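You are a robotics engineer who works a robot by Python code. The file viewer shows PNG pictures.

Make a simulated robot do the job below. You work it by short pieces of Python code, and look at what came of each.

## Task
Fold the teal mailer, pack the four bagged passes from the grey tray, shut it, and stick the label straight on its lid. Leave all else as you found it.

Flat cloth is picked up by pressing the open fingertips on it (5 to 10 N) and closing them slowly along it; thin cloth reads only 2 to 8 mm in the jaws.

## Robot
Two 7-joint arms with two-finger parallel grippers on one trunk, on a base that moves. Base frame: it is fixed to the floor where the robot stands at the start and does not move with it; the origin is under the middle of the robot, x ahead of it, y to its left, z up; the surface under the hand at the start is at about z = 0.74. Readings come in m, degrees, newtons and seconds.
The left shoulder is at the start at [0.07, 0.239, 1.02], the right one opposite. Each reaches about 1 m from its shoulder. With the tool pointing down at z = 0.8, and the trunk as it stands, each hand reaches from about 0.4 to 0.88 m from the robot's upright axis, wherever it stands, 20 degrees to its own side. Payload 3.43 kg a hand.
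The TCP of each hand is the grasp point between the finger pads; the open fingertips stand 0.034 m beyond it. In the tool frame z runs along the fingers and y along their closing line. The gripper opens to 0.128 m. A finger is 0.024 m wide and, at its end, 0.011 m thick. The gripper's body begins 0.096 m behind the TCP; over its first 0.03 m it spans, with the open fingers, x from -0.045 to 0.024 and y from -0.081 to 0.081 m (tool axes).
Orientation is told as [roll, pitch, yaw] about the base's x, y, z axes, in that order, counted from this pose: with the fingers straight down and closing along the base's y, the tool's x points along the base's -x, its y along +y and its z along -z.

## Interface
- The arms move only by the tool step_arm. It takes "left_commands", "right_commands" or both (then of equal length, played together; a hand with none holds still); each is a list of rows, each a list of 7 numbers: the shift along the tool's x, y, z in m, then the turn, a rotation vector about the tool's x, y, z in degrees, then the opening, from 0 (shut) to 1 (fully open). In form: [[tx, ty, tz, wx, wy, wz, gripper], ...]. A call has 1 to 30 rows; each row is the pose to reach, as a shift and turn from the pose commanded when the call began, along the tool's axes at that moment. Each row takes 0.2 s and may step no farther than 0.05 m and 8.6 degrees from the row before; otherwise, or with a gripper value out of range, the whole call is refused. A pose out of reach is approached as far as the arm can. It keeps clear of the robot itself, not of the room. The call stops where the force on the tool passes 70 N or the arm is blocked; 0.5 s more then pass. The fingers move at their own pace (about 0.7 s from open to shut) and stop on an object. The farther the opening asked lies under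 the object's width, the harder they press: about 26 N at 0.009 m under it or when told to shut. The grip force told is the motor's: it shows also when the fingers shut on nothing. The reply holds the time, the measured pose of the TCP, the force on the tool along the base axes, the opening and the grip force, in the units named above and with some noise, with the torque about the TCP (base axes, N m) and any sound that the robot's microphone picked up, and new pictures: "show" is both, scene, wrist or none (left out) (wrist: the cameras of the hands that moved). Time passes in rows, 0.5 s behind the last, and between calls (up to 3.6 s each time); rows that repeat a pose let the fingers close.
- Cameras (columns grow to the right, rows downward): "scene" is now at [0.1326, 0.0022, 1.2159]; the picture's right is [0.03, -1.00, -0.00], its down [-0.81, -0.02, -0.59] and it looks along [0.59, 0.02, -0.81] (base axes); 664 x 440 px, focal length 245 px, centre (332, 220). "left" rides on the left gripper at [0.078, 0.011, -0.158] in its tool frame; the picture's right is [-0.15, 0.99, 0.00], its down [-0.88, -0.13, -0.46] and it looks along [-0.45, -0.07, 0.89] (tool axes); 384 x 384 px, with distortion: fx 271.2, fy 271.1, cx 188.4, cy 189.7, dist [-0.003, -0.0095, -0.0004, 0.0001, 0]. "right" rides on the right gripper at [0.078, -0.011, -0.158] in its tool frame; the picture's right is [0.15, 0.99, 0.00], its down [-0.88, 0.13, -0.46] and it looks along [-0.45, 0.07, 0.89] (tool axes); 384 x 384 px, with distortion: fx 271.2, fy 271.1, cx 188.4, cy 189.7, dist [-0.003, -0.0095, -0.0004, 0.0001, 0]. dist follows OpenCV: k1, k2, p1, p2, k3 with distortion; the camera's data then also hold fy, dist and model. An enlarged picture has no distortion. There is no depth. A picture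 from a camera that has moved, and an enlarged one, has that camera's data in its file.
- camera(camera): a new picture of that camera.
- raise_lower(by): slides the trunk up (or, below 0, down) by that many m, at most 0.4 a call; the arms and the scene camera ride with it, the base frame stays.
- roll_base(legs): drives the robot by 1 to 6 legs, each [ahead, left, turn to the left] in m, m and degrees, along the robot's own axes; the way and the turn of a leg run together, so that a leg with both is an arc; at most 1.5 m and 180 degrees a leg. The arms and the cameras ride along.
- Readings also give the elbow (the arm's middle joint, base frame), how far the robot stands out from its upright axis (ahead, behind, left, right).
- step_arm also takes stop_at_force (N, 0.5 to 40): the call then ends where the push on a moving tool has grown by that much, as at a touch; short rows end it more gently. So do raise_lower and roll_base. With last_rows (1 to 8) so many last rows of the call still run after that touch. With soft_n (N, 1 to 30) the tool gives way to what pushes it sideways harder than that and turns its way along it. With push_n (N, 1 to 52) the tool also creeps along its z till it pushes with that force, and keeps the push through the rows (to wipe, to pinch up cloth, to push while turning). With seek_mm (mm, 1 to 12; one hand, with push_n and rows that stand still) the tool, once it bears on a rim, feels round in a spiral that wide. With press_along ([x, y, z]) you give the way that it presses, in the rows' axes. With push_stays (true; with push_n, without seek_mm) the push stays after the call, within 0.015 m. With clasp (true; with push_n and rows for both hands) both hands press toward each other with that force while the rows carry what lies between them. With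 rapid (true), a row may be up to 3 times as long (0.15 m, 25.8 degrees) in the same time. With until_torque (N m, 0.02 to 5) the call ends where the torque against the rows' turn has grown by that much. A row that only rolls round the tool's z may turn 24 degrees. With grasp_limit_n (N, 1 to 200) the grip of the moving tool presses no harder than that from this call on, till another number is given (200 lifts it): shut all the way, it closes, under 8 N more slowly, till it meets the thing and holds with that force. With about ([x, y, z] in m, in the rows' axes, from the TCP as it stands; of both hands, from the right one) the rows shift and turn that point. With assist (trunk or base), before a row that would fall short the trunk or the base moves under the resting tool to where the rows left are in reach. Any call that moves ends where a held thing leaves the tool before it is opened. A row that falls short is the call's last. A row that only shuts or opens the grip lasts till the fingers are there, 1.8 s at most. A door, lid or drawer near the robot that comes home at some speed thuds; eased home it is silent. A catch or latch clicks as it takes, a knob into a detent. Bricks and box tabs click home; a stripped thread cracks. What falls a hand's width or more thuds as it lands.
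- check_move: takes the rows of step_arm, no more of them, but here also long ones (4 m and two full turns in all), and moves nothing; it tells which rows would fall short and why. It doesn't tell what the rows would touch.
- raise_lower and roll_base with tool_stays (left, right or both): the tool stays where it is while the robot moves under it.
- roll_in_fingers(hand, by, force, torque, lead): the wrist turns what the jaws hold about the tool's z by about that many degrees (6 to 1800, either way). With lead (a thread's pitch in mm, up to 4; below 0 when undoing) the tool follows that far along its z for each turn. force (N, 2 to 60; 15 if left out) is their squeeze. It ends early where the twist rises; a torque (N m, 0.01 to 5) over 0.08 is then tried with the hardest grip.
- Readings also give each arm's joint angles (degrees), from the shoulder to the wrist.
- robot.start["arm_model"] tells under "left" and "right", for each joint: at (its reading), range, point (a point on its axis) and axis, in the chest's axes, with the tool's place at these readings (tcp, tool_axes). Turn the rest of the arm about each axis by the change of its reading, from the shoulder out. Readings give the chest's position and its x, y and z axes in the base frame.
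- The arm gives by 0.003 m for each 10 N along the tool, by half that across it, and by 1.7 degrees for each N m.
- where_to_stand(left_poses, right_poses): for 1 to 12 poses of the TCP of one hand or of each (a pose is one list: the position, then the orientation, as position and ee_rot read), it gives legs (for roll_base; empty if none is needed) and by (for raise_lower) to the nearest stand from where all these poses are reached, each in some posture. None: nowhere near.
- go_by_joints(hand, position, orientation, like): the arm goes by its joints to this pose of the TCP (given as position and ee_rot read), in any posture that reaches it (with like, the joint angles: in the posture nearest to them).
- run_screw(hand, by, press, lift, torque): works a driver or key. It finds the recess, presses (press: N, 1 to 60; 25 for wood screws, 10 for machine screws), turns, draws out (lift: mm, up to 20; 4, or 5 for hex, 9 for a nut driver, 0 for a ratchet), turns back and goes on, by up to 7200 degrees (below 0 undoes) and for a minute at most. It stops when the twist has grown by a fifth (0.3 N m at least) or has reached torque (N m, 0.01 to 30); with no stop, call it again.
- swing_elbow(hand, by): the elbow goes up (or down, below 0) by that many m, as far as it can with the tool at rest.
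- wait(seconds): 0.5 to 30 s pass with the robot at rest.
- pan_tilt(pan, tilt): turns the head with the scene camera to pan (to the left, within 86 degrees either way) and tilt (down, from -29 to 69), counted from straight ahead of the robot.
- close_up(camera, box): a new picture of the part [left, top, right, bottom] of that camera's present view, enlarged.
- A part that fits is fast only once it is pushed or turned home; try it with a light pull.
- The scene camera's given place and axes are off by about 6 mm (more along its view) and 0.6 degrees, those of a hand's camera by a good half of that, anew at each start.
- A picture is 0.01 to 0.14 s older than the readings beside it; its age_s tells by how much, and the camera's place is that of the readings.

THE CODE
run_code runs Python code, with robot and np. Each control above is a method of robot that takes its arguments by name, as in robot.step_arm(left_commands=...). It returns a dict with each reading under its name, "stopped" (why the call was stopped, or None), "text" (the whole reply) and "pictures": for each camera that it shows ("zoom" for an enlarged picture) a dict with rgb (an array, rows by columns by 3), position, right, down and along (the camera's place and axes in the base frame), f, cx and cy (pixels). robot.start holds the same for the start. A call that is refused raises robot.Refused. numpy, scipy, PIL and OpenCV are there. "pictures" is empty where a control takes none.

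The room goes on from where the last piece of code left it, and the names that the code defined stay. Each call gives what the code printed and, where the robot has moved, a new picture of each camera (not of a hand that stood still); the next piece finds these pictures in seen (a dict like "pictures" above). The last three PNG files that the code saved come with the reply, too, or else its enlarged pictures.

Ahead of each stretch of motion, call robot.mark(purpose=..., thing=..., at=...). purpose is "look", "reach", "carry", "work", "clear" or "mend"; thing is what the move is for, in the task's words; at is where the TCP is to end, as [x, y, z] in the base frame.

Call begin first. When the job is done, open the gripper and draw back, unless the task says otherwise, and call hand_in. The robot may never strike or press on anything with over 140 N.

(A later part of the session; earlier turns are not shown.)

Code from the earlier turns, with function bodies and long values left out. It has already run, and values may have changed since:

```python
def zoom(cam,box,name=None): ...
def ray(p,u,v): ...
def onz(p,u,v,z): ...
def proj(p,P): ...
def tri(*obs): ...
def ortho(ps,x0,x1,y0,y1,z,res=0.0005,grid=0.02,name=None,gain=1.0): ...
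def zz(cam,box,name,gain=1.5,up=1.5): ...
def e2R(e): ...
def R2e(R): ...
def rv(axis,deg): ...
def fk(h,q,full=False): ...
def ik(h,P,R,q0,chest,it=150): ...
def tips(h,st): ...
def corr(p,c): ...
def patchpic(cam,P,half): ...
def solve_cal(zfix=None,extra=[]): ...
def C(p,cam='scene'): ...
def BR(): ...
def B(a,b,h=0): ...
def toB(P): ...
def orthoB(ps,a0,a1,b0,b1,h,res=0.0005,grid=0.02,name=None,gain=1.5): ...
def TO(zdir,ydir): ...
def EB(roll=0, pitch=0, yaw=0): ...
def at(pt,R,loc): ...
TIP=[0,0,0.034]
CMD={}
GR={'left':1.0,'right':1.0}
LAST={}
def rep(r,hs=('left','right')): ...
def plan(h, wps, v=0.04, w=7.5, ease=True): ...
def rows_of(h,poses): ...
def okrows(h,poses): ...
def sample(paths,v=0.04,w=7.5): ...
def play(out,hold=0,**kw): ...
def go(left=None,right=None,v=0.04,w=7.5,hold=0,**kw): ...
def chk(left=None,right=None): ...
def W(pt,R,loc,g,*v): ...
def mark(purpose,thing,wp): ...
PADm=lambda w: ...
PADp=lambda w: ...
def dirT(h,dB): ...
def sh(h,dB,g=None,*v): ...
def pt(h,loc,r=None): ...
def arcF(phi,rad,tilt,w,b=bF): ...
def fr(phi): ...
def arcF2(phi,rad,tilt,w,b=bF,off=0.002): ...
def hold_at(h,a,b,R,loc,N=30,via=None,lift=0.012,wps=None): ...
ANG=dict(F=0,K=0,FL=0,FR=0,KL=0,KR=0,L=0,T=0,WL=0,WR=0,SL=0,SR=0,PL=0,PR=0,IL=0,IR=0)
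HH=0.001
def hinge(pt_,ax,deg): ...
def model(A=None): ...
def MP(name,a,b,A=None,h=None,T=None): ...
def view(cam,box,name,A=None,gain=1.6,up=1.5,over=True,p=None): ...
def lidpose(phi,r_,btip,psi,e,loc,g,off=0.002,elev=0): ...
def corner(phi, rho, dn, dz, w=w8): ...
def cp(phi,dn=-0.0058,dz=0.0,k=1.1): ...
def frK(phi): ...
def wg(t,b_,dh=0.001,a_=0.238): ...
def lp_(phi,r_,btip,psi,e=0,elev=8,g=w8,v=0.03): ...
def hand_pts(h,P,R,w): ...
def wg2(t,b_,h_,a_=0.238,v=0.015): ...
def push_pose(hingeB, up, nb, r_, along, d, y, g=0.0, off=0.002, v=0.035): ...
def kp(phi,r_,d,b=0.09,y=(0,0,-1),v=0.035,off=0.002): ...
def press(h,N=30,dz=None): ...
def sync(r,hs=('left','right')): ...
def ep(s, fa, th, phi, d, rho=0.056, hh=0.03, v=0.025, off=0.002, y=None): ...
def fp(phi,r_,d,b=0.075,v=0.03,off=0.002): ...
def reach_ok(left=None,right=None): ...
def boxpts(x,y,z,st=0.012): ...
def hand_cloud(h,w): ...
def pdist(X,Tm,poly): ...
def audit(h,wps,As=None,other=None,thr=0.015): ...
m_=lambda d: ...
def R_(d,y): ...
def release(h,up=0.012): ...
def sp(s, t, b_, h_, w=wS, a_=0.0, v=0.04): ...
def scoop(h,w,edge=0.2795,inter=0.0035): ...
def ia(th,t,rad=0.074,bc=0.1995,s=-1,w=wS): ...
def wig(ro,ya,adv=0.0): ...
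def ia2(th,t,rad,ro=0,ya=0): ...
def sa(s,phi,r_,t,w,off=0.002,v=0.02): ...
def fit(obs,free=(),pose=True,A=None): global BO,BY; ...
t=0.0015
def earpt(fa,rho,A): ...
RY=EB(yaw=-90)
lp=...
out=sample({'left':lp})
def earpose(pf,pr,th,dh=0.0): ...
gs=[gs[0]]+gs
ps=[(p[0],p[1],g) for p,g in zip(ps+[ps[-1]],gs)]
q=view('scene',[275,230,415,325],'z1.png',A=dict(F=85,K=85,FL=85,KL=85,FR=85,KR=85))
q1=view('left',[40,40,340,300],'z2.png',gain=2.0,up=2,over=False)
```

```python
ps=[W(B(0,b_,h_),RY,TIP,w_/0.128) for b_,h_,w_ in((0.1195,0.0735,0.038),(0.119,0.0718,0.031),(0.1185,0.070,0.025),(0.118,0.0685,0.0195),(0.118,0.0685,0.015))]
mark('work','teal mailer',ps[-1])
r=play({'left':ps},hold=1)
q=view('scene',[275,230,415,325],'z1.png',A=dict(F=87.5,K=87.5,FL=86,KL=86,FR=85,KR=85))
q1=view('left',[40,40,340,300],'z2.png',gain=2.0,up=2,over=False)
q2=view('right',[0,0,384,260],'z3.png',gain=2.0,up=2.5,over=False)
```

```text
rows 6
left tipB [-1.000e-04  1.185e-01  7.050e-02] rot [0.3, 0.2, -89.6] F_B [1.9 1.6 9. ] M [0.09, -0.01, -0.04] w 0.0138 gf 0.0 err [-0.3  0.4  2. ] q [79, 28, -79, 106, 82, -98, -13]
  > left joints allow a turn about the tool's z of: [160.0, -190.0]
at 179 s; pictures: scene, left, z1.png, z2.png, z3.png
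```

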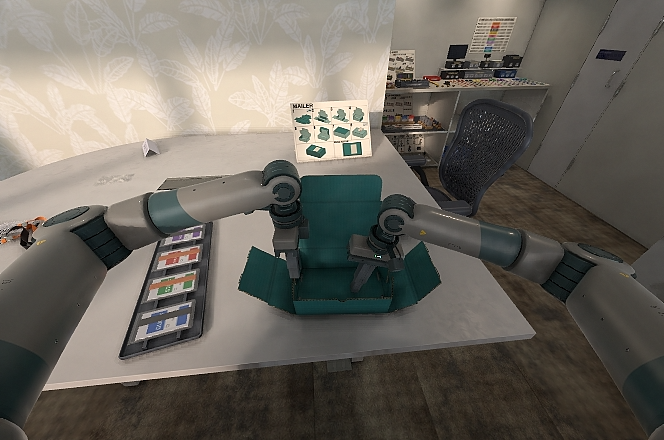

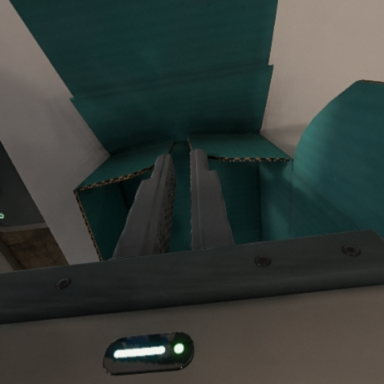

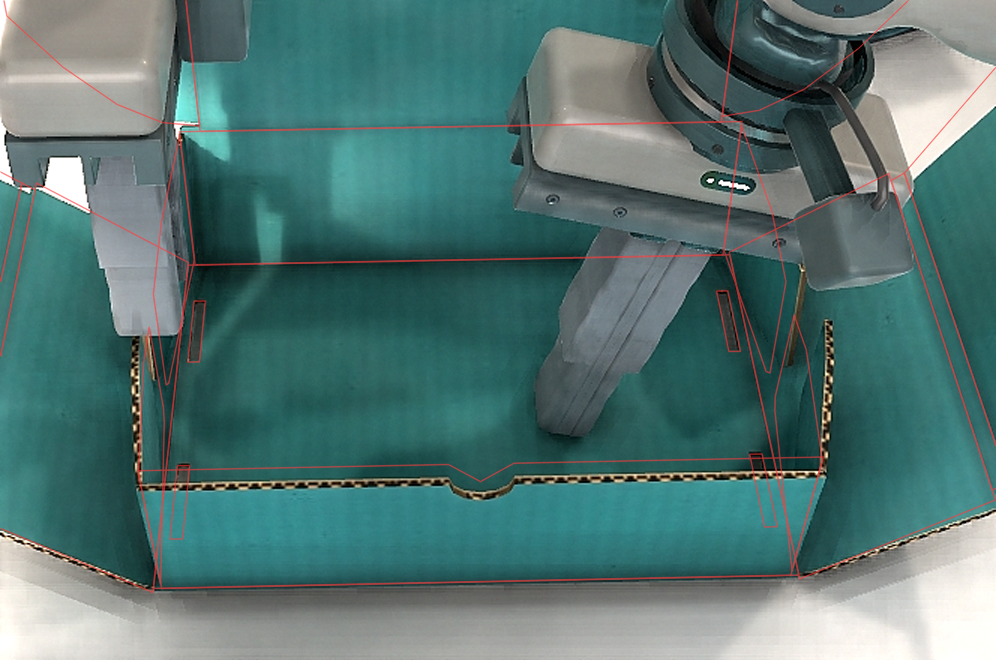

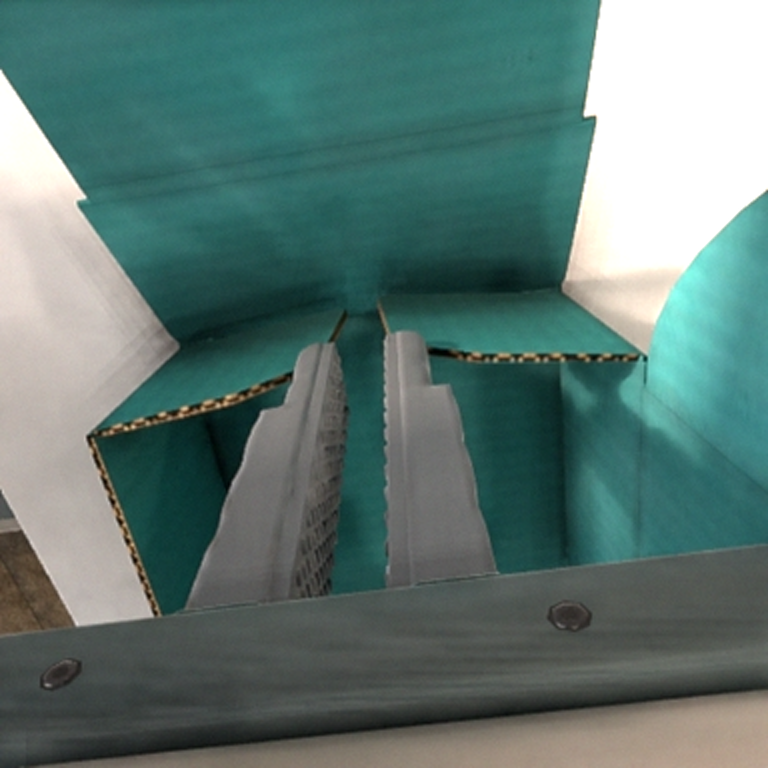

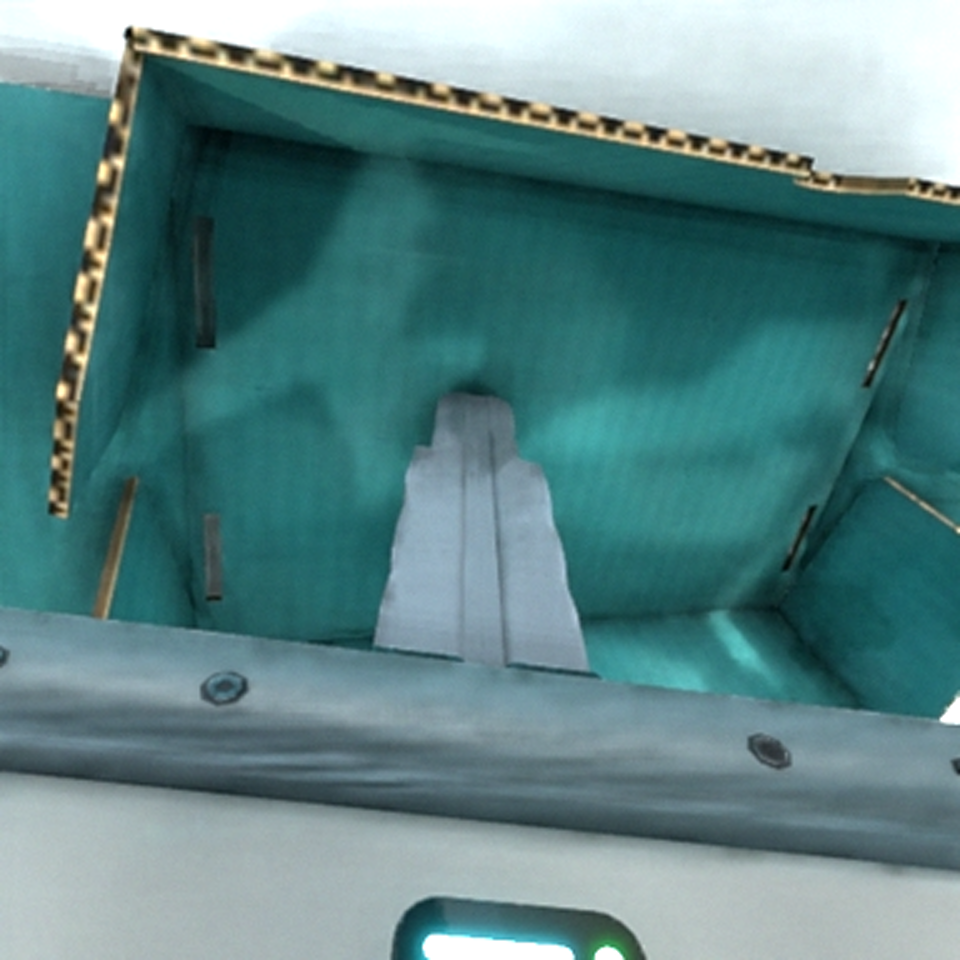

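```python
ANG.update(F=83,K=85,SR=31)
qs=view('scene',[340,225,460,320],'z1.png',over=False)
fit([(q,'F',-.155,.1155,138,489),(q,'F',-.155,-.1155,824,474),(q,'FR',-.137,-.187,829,321),(q,'K',.155,.1155,182,127),(q,'KR',.084,-.187,791,364),(q,'KL',.084,.187,153,379),
(q1,'FL',-.084,.187,345,313),(q1,'KL',.084,.187,380,303),(q1,'F',-.155,.1155,91,436),(q1,'K',.155,.1155,644,358),(q1,'SL',.078,.197,596,117,t),(q1,'SL',-.078,.197,78,201,t),
(q2,'F',-.155,-.1155,133,38),(q2,'FR',-.137,-.187,59,514),(q2,'KR',.084,-.187,133,479)],free=['F','K','FL','FR','KL','KR','SL'],pose=False)
```

```text
BO [ 0.4886 -0.0203  0.7398] BY 0.42 {'F': 82.3, 'K': 86.5, 'FL': 86.0, 'FR': 77.1, 'KL': 83.9, 'KR': 79.1, 'SL': 41.1} res [ -2.2   1.3   3.4   2.3  -2.5  -0.2  -2.4   2.5  -3.1   4.1   6.5   3.2
   3.3  -0.8   1.1  -6.4  -6.2 -10.1   1.6 -12.   10.6  -3.2  -3.   -0.2
 -23.    1.9  -3.   12.7  -1.5   4.4]
at 179 s; pictures: z1.png
```

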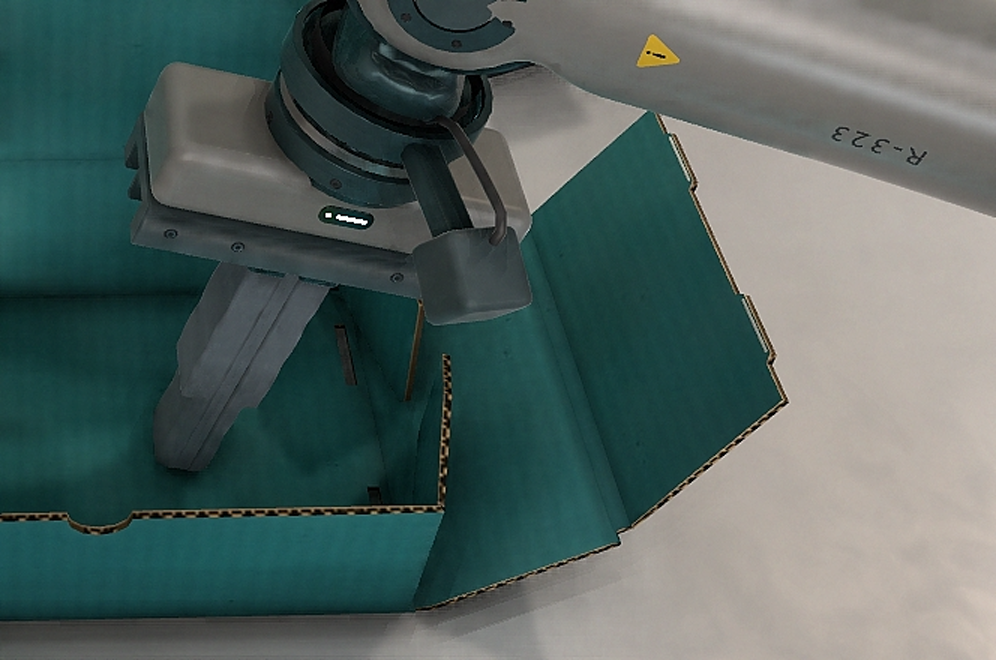

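```python
import inspect
print(LAST['text'])
qs=view('scene',[200,150,480,350],'s.png')
```

```text
clock: 178.7
left_position: [0.4874, 0.0981, 0.8443]
left_ee_rot: [0.3, 0.2, -89.6]
left_wrist_force: [1.9, 1.6, 9.0]
left_mean force: [1.5, 1.83, 8.92]
left_moment: [0.09, -0.01, -0.04]
left_grip_width: 0.0138
left_gripper_force: 0.0
left_joint angles: [79.2, 28.3, -78.8, 106.3, 82.0, -98.5, -13.0]
left_elbow: [0.3786, 0.414, 1.036]
right_position: [0.4843, -0.0677, 0.7765]
right_ee_rot: [16.7, -0.2, 0.1]
right_wrist_force: [-2.7, -0.7, 27.3]
right_mean force: [-3.07, -0.24, 26.8]
right_still pressing with: 28
right_moment: [0.05, 0.1, 0.0]
right_grip_width: 0.0
right_gripper_force: 19.6
right_joint angles: [67.6, 32.3, -74.9, 106.8, -102.2, 82.0, -109.2]
right_elbow: [0.3399, -0.4425, 0.9673]
left joints allow a turn about the tool's z of: [160.0, -190.0]
trunk travel left (down, up): [-0.584, 0.356]
robot x, y, heading: [-0.0826, 0.0001, 0.3]
stands out: [0.634, 0.299, 0.486, 0.516]
chest position: [-0.0796, -0.0011, 1.1042]
chest axes: [[1.0, 0.0, -0.0013], [0.0, 1.0, -0.0002], [0.0013, 0.0002, 1.0]]
head pan, tilt: [-0.1, 38.0]
at 179 s; pictures: s.png
```

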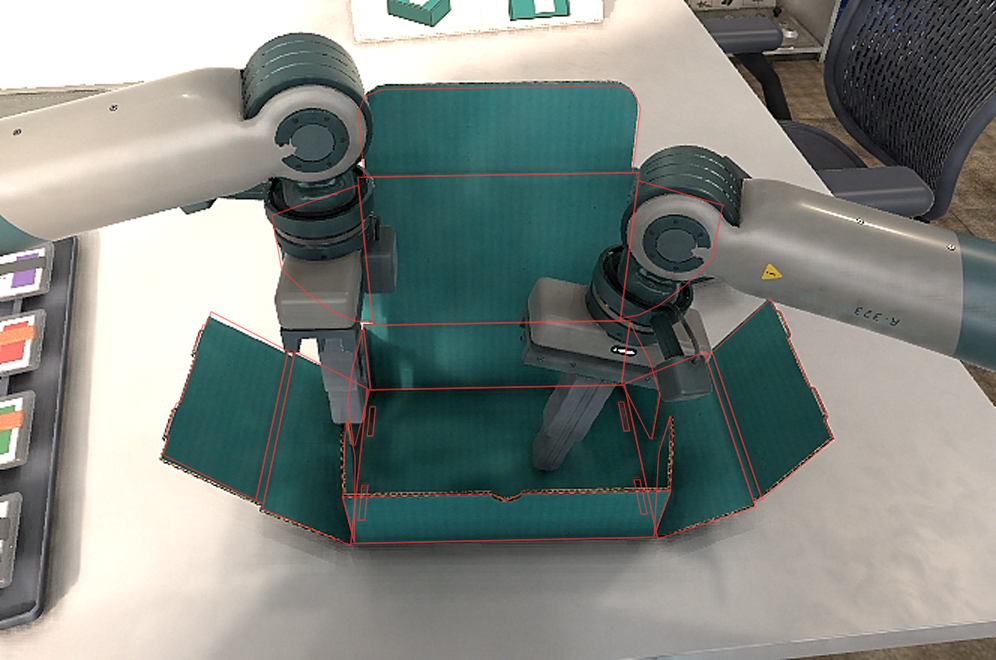

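```python
q1=view('scene',[340,220,450,330],'a.png',up=1.4)
q2=view('scene',[255,225,345,315],'b.png',up=1.4,over=False)
q3=view('left',[0,0,384,384],'c.png',up=1.4)
```

```text
at 179 s; pictures: a.png, b.png, c.png
```

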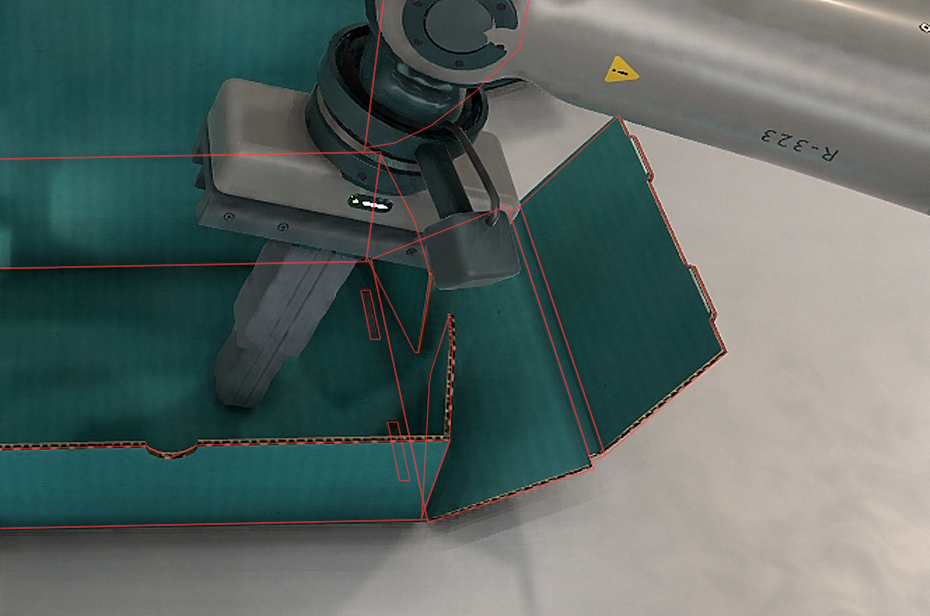

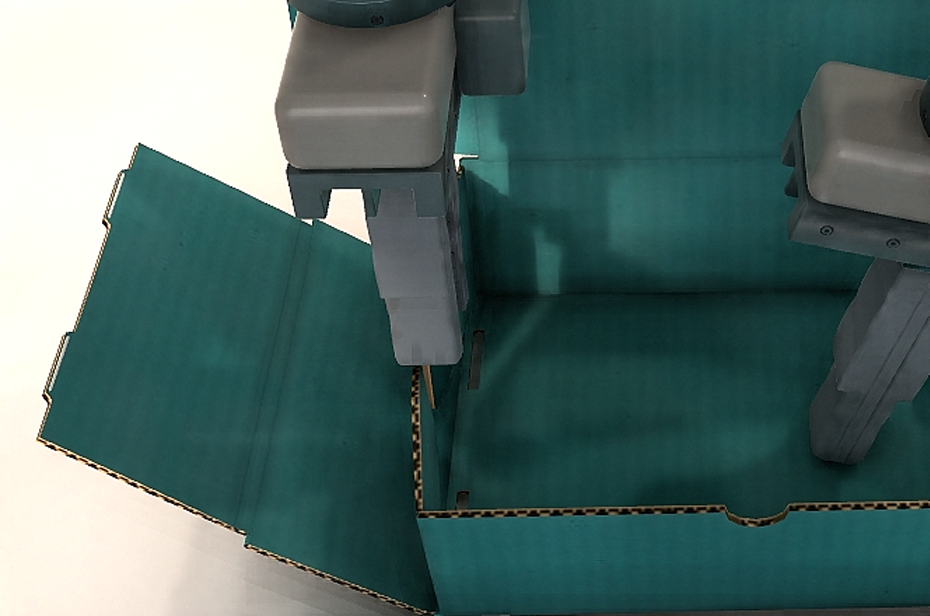

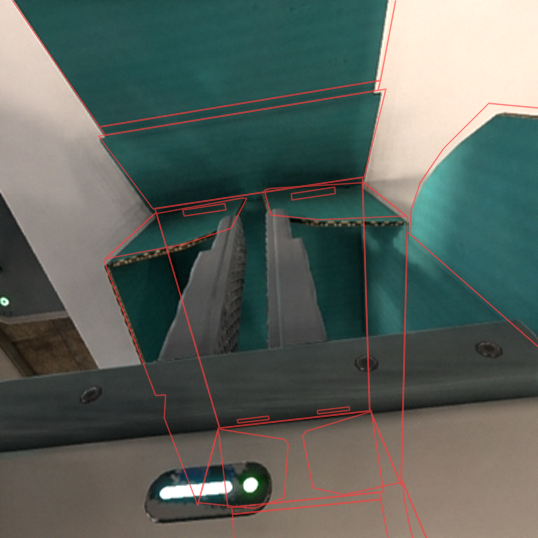

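```python
def heel(s,u,h_,t,w,a_=0.0,v=0.04):   # inner finger's outer bottom edge at |b|=u
    return W(B(a_,s*u,h_),EB(roll=-s*t),[0,-s*(w/2+0.011),0.034],w,v)
def ipad(s,u,h_,t,w,a_=0.0,v=0.04):   # inner finger's pad edge
    return W(B(a_,s*u,h_),EB(roll=-s*t),[0,-s*(w/2),0.034],w,v)
def onI(phi,psi,r,off=0.0015):
    f=np.radians(phi); t=np.radians(phi+psi)
    return 0.1185+0.0785*np.cos(f)+r*np.cos(t)+off*np.sin(t), HH+0.0785*np.sin(f)+r*np.sin(t)-off*np.cos(t)
for a in[(31,28,.0825),(31,28,.06),(45,33,.06),(60,39,.06),(75,44,.06),(90,50,.06),(90,70,.058),(90,90,.056)]: print(a,np.round(onI(*a),4))
s=-1; wR=0.055
cmd_save=dict(CMD); sync(LAST,('right',))
out=[sh('right',[0,0,0.025],None,0.015),heel(s,0.055,0.115,16,0.0),heel(s,0.15,0.152,16,wR),heel(s,0.226,0.142,16,wR),heel(s,0.240,0.100,16,wR,v=0.025)]
p1=[heel(s,0.224,0.092,16,wR,v=0.012),heel(s,*onI(45,33,.06),16,wR,v=0.014),heel(s,*onI(60,39,.06),16,wR,v=0.014),heel(s,*onI(72,43,.06),16,wR,v=0.014)]
As=[None]*6+[dict(SR=45,IR=29),dict(SR=60,IR=35,FR=82,KR=84),dict(SR=72,IR=39,FR=85,KR=86)]
audit('right',out+p1,As,other=(*CMD['left'],None))
reach_ok(right=out+p1)
CMD.update(cmd_save)
```

```text
(31, 28, 0.0825) [0.2296 0.1114]
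(31, 28, 0.06) [0.218  0.0921]
(45, 33, 0.06) [0.1879 0.1149]
(60, 39, 0.06) [0.1498 0.1285]
(75, 44, 0.06) [0.111 0.13 ]
(90, 50, 0.06) [0.0735 0.1192]
(90, 70, 0.058) [0.0645 0.1007]
(90, 90, 0.056) [0.0625 0.081 ]
[  81   33  -91  106  -94   70 -108] e0.000 elbz 1.05 tip [-0.003 -0.037  0.019] bodyh 0.125  f-base:14 hands:78
[  91   36  -90  108  -84   75 -110] e0.000 elbz 1.11 tip [-0.    -0.066  0.112] bodyh 0.219  hands:81
[  92   50  -88  108  -79   80 -123] e0.000 elbz 1.12 tip [ 0.    -0.187  0.141] bodyh 0.248  hands:203
[  89   58  -85  106  -78   82 -133] e0.000 elbz 1.11 tip [ 0.    -0.263  0.131] bodyh 0.238  hands:279
[  84   59  -84  105  -82   80 -135] e0.000 elbz 1.08 tip [-0.    -0.277  0.089] bodyh 0.196  hands:294
[  83   58  -85  106  -83   79 -133] e0.000 elbz 1.08 tip [-0.    -0.261  0.081] bodyh 0.188  f-IR:2 hands:278
[  87   54  -86  107  -81   79 -128] e0.000 elbz 1.09 tip [-0.    -0.225  0.104] bodyh 0.211  f-IR:0 hands:241
[  89   50  -87  108  -81   79 -123] e0.000 elbz 1.10 tip [-0.    -0.187  0.118] bodyh 0.225  f-IR:0 hands:203
[  90   47  -88  109  -81   78 -119] e0.000 elbz 1.11 tip [ 0.    -0.156  0.12 ] bodyh 0.227  f-IR:1 hands:172
every row is in reach
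at 179 s; pictures: scene
```

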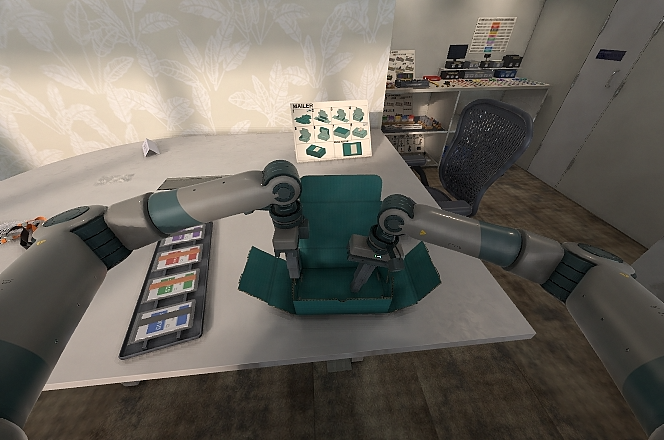

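```python
sync(LAST,('right',))
mark('reach','teal mailer',out[-1]); r=go(right=out)
if not r['stopped']:
    mark('work','teal mailer',p1[2]); r=go(right=p1[:3]); rep(r,('left',))
qs=view('scene',[230,190,480,350],'s.png',A=dict(SR=60,IR=33))
q3=view('right',[0,0,384,384],'c.png',A=dict(SR=60,IR=33))
```

```text
rows 11
right tipB [-0.0015 -0.2758  0.0898] rot [15.6, 0.4, 0.3] F_B [1.  0.2 0.3] M [-0.01, 0.03, -0.02] w 0.0547 gf 0.1 err [-1.3  1.4  0.4] q [72, 58, -67, 106, -86, 89, -133]
  > right joints allow a turn about the tool's z of: [300.0, -30.0]
rows 8
right tipB [-0.0003 -0.1869  0.1164] rot [15.5, 0.4, 0.2] F_B [ 0.6 -1.3  0.7] M [-0.04, 0.01, 0.01] w 0.0547 gf 0.1 err [-0.1  0.2 -1.3] q [75, 48, -67, 110, -87, 92, -121]
  > right joints allow a turn about the tool's z of: [290.0, -50.0]
left tipB [0.0002 0.1171 0.0712] rot [-0.1, 0.3, -89.5] F_B [-1.2  1.3  9.7] M [0.06, -0.04, 0.03] w 0.0134 gf 0.1 err [ 0.3 -1.1  2.7] q [80, 28, -79, 106, 83, -98, -13]
  > right joints allow a turn about the tool's z of: [290.0, -50.0]
at 184 s; pictures: scene, right, s.png, c.png
```

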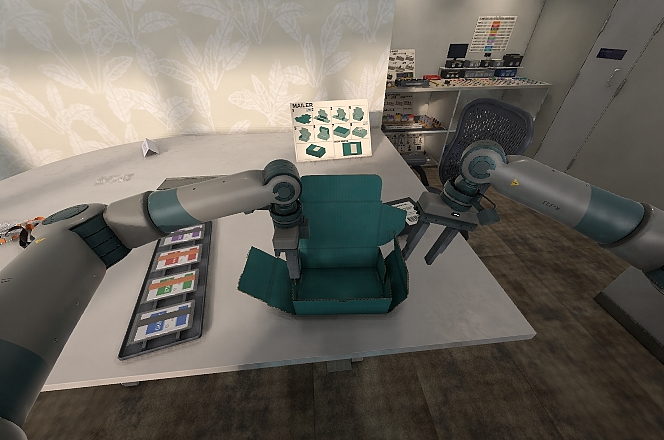

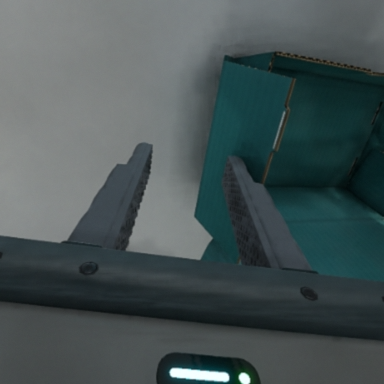

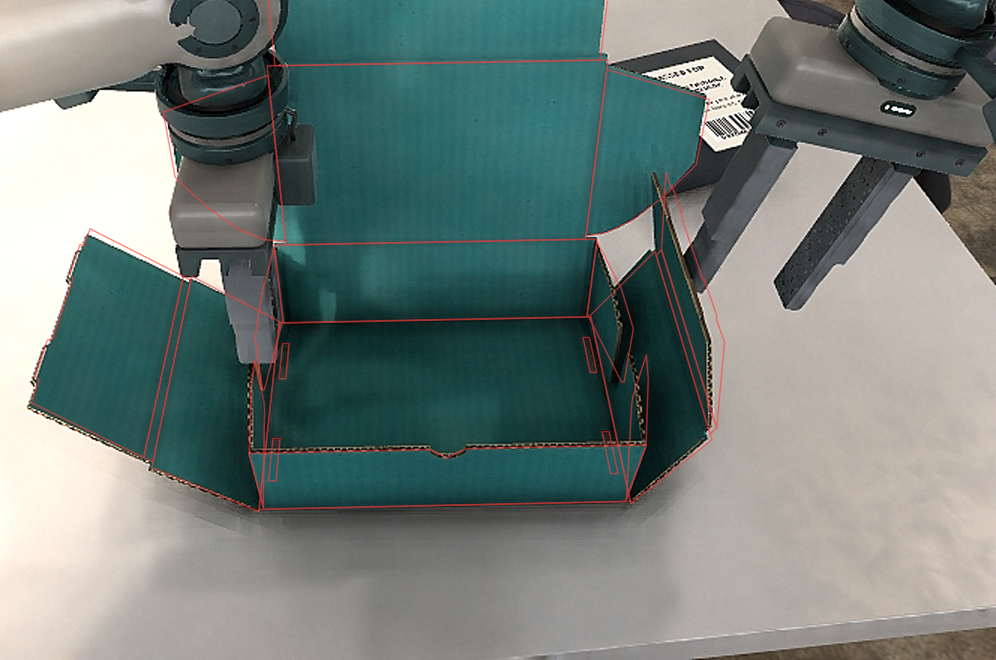

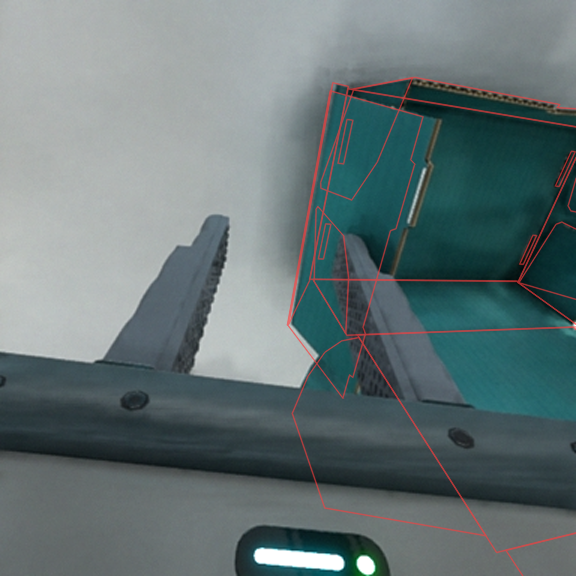

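```python
ANG.update(SR=61,IR=37,FR=82,KR=83)
q1=view('scene',[345,235,425,325],'a.png',up=1.5,over=False)
q2=view('scene',[265,235,345,325],'b.png',up=1.5,over=False)
q3=view('scene',[270,160,430,260],'c.png',up=1.5,over=True)
print(q1['rgb'].shape)
```

```text
(660, 996, 3)
at 184 s; pictures: a.png, b.png, c.png
```

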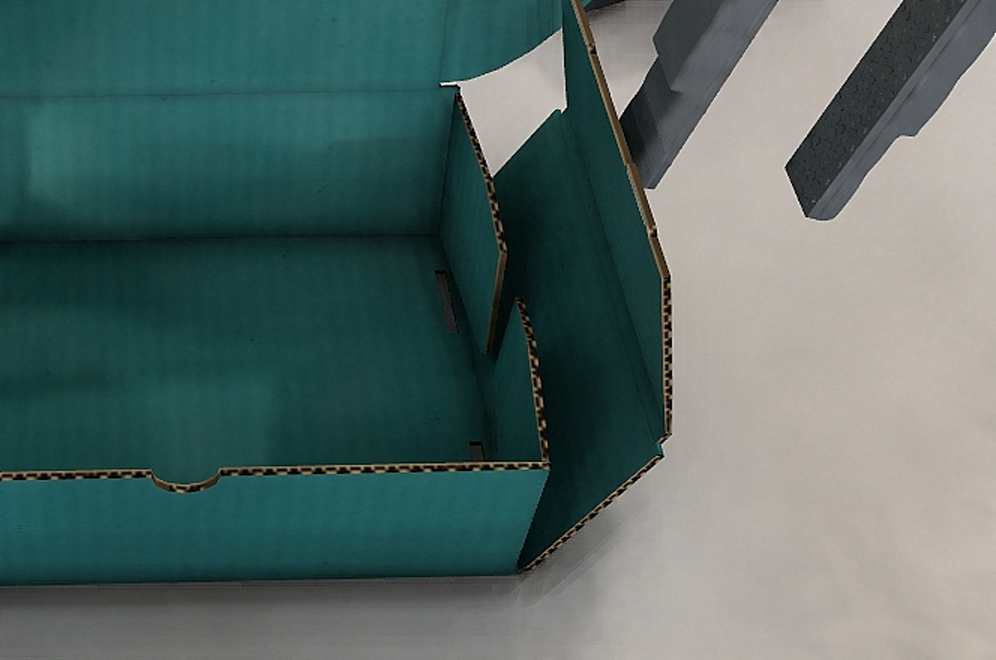

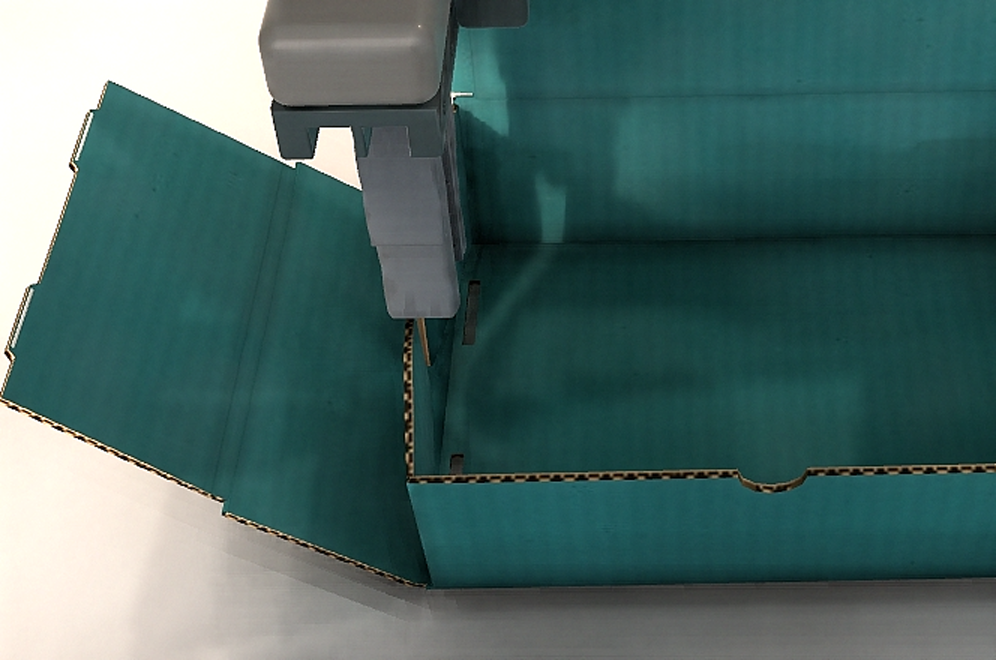

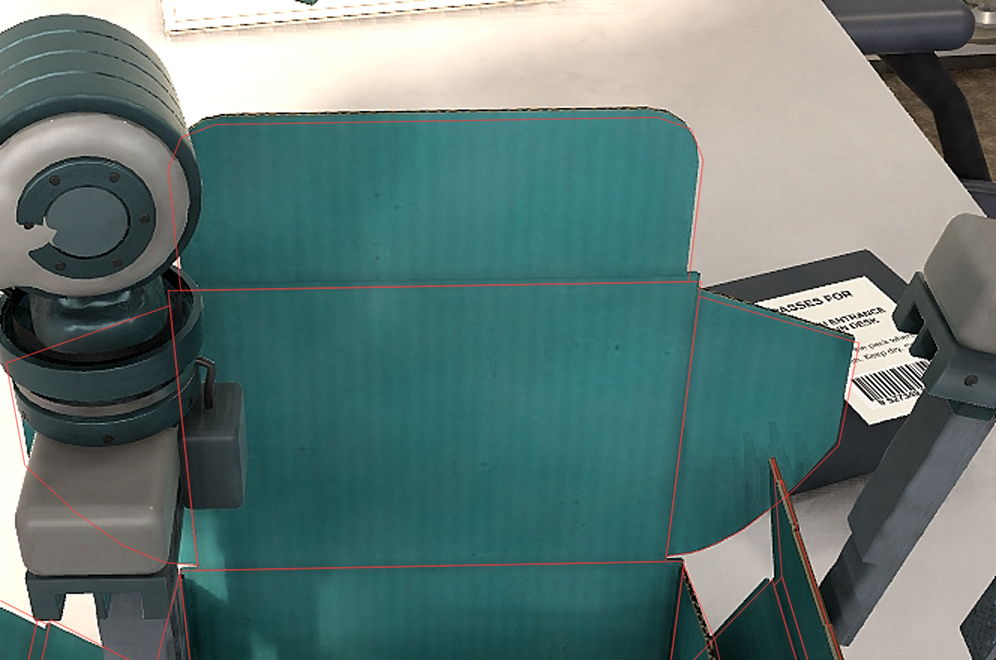

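```python
obs=[(q1,'F',-.155,-.1155,543,465),(q2,'F',-.155,.1155,411,479),(q1,'base',-.0765,-.1185,524,569),(q2,'base',-.0765,.1185,427,585),
(q1,'base',.0565,-.1119,440,270,0.0015),(q2,'base',.0565,.1119,474,281,0.0015),(q1,'base',-.0247,-.1119,477,442,.0015),(q2,'base',-.0247,.1119,457,455,.0015),
(q1,'K',.155,-.1155,456,87),(q3,'L',.304,-.107,698,273),(q1,'SR',-.078,-.197,660,455),(q1,'IR',-.071,-.2795,667,277),(q1,'IR',-.074,-.2035,668,436),(q1,'SR',.078,-.197,557,110),
(q1,'FR',-.137,-.187,519,299),(q1,'KR',.137,-.187,503,250),(q1,'KR',.084,-.187,490,350)]
fit(obs,free=['F','K','SR','PR','IR','FR','KR','L'])
for n,a,b in[('FR',-.150,-.162),('FR',-.137,-.187),('KR',.150,-.162),('KR',.137,-.187),('FL',-.150,.162),('FL',-.137,.187),('KL',.150,.162),('KL',.137,.187)]: print(n,toB(MP(n,a,b)).round(4))
print(pt('left',[0,0.0177,0.034]),pt('left',[0,-0.0177,0.034]))
```

```text
BO [ 0.4885 -0.0202  0.7398] BY 0.43 {'F': 83.6, 'K': 84.7, 'SR': 63.4, 'PR': 1.7, 'IR': 35.3, 'FR': 85.4, 'KR': 85.9, 'L': 0.0} res [ 7.3 -1.7 -5.  -0.3 -2.7  3.4 -2.4  2.1  0.6 -1.4 -0.5 -1.3 -0.7 -0.3
 -0.8 -0.7  3.4 -1.6 -0.5  0.2  0.2  0.4 -0.1 -0.4  0.8 -2.3  0.2 -1.5
  0.  -0.1  1.2 -0.5 -1.2  1.3]
FR [-0.0387 -0.1192  0.0792]
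FR [-0.0124 -0.1212  0.0691]
KR [ 0.037  -0.1189  0.0784]
KR [ 0.011  -0.1207  0.0678]
FL [-0.0386  0.1187  0.0792]
FL [-0.0124  0.1205  0.0691]
KL [0.0372 0.1204 0.0784]
KL [0.0112 0.123  0.0678]
[0.01805981 0.11696858 0.07116963] [-0.01734012  0.11692742  0.07123141]
at 184 s; pictures: none, as the robot has not moved
```

```python
p2=[heel(s,*onI(76,42,.056),16,wR,v=0.012),heel(s,*onI(89,49,.056),14,wR,v=0.012)]
o=sample({'right':p2}); n=len(o['right']); print(n)
P0,R0_=CMD['left']; gl=[0.014,0.014,0.014,0.0095,0.005]; dz=[0.002,0.0038,0.0038,0.0038,0.0038]
o['left']=[(P0-np.array([0,0,dz[min(i,4)]]),R0_,gl[min(i,4)]/0.128) for i in range(n)]
mark('work','teal mailer',p2[-1]); r=play(o,hold=1)
ANG.update(F=87.5,K=88,SR=89,IR=47,FR=90,KR=90)
q1=view('scene',[335,225,425,325],'a.png',up=1.5,over=False)
q3=view('scene',[250,160,450,330],'c.png',up=1.5,over=True)
```

```text
7
rows 8
right tipB [-0.0008 -0.1158  0.1065] rot [13.5, 0.4, 0.5] F_B [ 0.4 -0.6  0.2] M [0.02, -0.02, -0.07] w 0.0547 gf 0.1 err [-0.6  1.1 -2.2] q [76, 40, -69, 110, -91, 92, -112]
left tipB [0.0008 0.118  0.0673] rot [0.1, 0.4, -89.5] F_B [0.3 1.6 8.5] M [0.14, 0.01, 0.0] w 0.0032 gf 0.0 err [ 0.6 -0.1  2.6] q [80, 28, -80, 106, 82, -98, -13]
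  > left joints allow a turn about the tool's z of: [160.0, -190.0]
  > right joints allow a turn about the tool's z of: [280.0, -60.0]
at 187 s; pictures: scene, right, left, a.png, c.png
```

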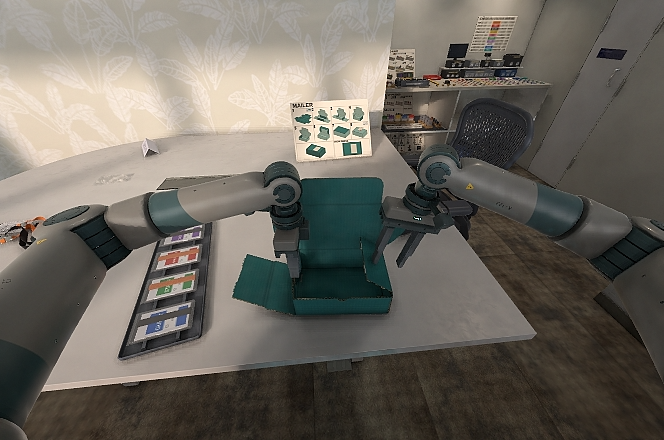

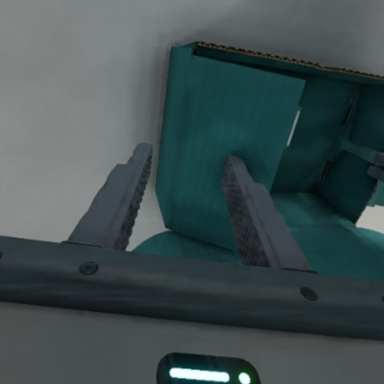

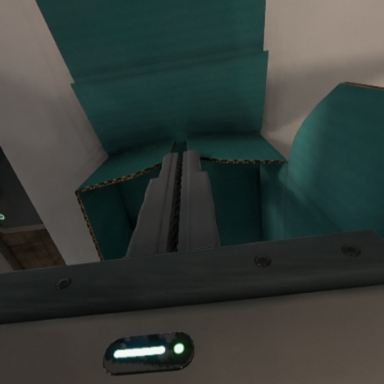

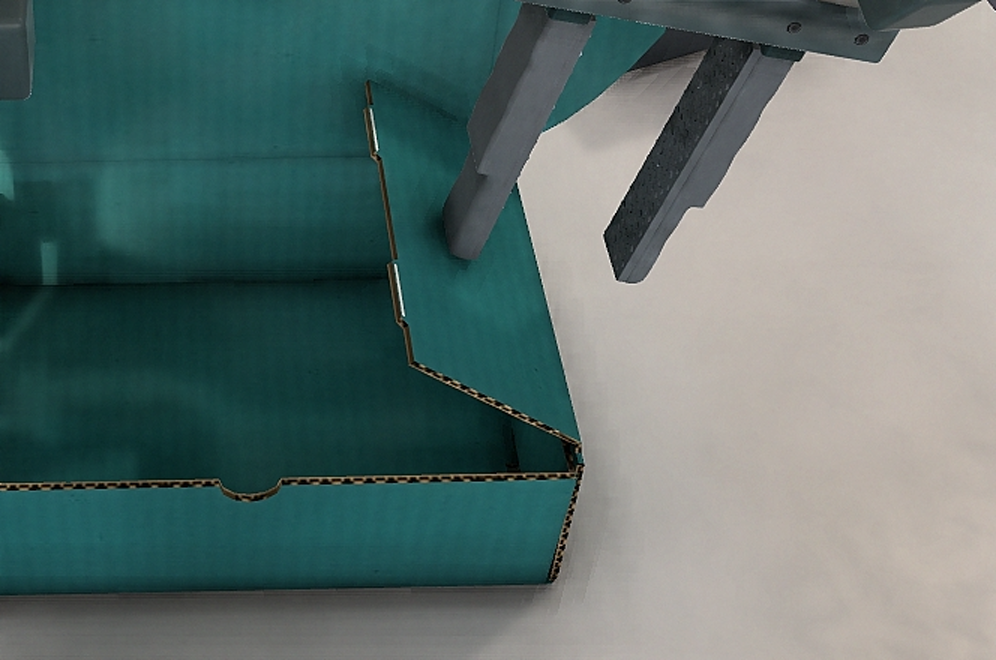

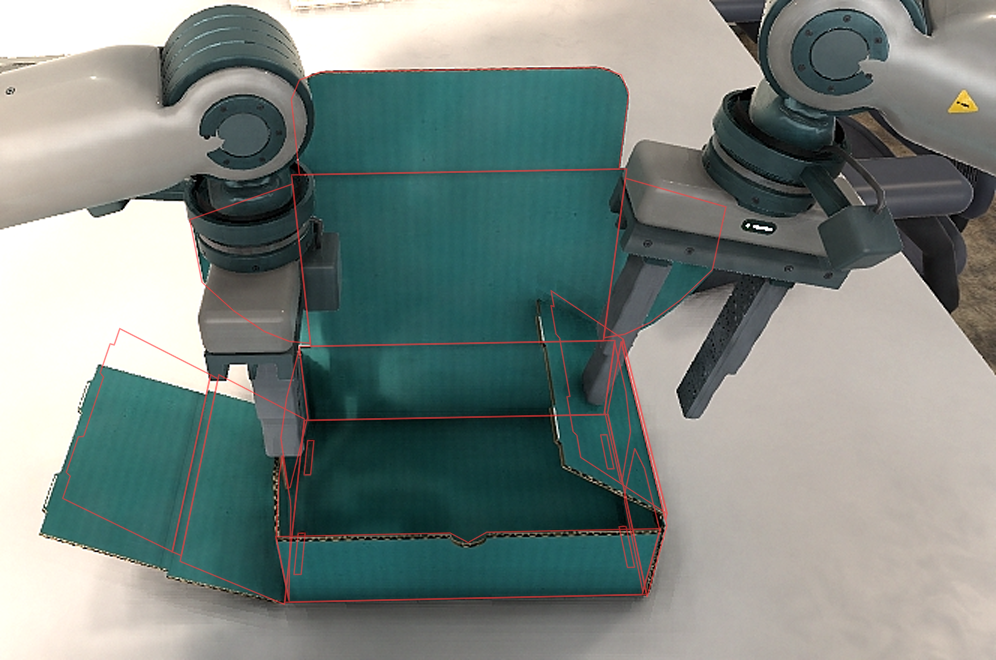

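```python
q2=view('scene',[375,275,405,315],'b.png',up=1.5,over=False)
obs=[(q1,'F',-.155,-.1155,573,476),(q3,'F',-.155,.1155,277,539),(q1,'base',-.0765,-.1185,552,580),(q3,'base',-.0765,.1185,286,601),
(q3,'L',.304,-.107,624,168),(q1,'SR',-.078,-.197,581,464),(q1,'IR',-.071,-.2795,412,363),(q1,'IR',-.074,-.2035,577,443),(q1,'IR',.071,-.2795,368,82),(q3,'SL',-.078,.197,166,576),(q3,'IL',-.071,.2795,42,534),(q3,'IL',.071,.2795,100,366)]
fit(obs,free=['F','K','SR','PR','IR','SL','IL'])
print(toB(MP('IR',0,-.2035)),toB(MP('IR',0,-.2795)),pt('right',[0,wR/2+.011,.034]))
```

```text
BO [ 0.4893 -0.0203  0.7398] BY 0.21 {'F': 85.6, 'K': 87.5, 'SR': 90.4, 'PR': 7.9, 'IR': 47.2, 'SL': 24.1, 'IL': 3.6} res [ 3.8 -0.7 -1.7 -0.4  0.2  0.8 -1.3 -0.6  2.8 -1.   0.2 -0.2 -1.3  0.
  1.8  0.4 -0.8 -2.4 -0.3  1.1 -4.3 -0.9 -2.6 -2.4]
[-1.95615688e-17 -1.17008150e-01  8.59292344e-02] [-2.16353881e-18 -5.43340579e-02  1.28917118e-01] [-0.0013574  -0.07822067  0.11552766]
at 187 s; pictures: b.png
```

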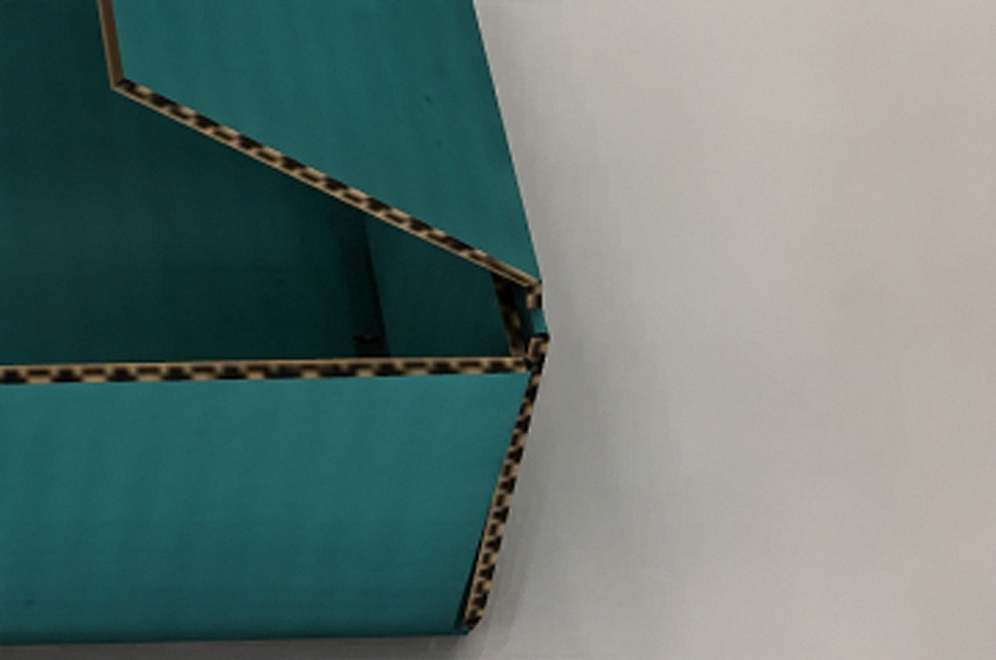

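```python
def lag(rows,g0,k=1,step=0.0032):
    # delay the grip by k rows and make each change 0 or >= 3 mm
    gs=[g0]*k+[g for P,R,g in rows]; ps=list(rows)+[rows[-1]]*k; out=[];cur=g0
    for i,(p,g) in enumerate(zip(ps,gs)):
        if abs(g-cur)*0.128>=step: cur=g
        out.append((p[0],p[1],cur))
    return out
def roll_path(s):
    return [heel(s,0.069,0.1004,10,wR,v=0.011),ipad(s,0.0765,0.086,6,wR,v=0.011),ipad(s,0.0785,0.069,2,0.0445,v=0.010),ipad(s,0.0843,0.050,0,0.0372,v=0.010),ipad(s,0.094,0.034,0,0.027,v=0.009)]
p3=roll_path(-1); audit('right',p3,[dict(IR=67),dict(IR=82),dict(IR=107),dict(PR=20,IR=120),dict(PR=50,IR=110)],other=(*CMD['left'],None))
if reach_ok(right=p3):
    o=sample({'right':p3}); o['right']=lag(o['right'],GR['right']); print([round(g*0.128,4) for P,R,g in o['right']])
    mark('work','teal mailer',p3[-1]); r=play(o); rep(r,('left',))
    ANG.update(PR=50,IR=110)
    q1=view('scene',[335,245,425,325],'a.png',up=1.5,over=False)
    q3=view('scene',[250,160,450,330],'c.png',up=1.5,over=True)
```

```text
[  92   38  -94  109  -86   78 -110] e0.000 elbz 1.12 tip [-0.    -0.107  0.094] bodyh 0.210  f-IR:1 hands:109
[  93   35  -96  108  -87   79 -108] e0.000 elbz 1.12 tip [-0.    -0.104  0.083] bodyh 0.206  BODY-T:13 f-SR:13 f-PR:13 f-IR:0 hands:98
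[  93   33  -99  107  -89   80 -106] e0.000 elbz 1.12 tip [ 0.    -0.101  0.068] bodyh 0.196  BODY-T:12 f-FR:7 f-KR:7 f-SR:4 f-PR:5 f-IR:1 hands:84
[  92   31 -100  106  -91   81 -105] e0.000 elbz 1.12 tip [-0.    -0.103  0.05 ] bodyh 0.180  BODY-L:12 BODY-T:11 f-FR:5 f-KR:5 f-SR:3 f-PR:3 f-IR:1 hands:80
[  90   32 -100  106  -92   80 -106] e0.000 elbz 1.10 tip [ 0.    -0.108  0.034] bodyh 0.164  BODY-L:10 BODY-T:11 f-FR:5 f-KR:5 BODY-WR:10 f-SR:2 f-PR:3 f-IR:1 hands:86
every row is in reach
[0.055, 0.055, 0.055, 0.055, 0.0497, 0.044, 0.0405, 0.0368, 0.0319, 0.027]
rows 10
right tipB [-0.002  -0.1059  0.0321] rot [-0.5, 0.5, 0.3] F_B [0.6 1.6 4.7] M [0.27, -0.03, 0.01] w 0.0293 gf 6.2 err [-1.7  1.9 -1.9] q [75, 32, -79, 107, -101, 97, -107]
  > right joints allow a turn about the tool's z of: [280.0, -60.0]
left tipB [-0.0005  0.1179  0.0673] rot [0.1, 0.3, -89.6] F_B [0.4 0.2 9.2] M [0.06, -0.02, -0.01] w 0.0034 gf 0.1 err [ 0.6 -0.3  2.6] q [80, 28, -80, 106, 82, -98, -13]
  > right joints allow a turn about the tool's z of: [280.0, -60.0]
at 190 s; pictures: scene, right, a.png, c.png
```

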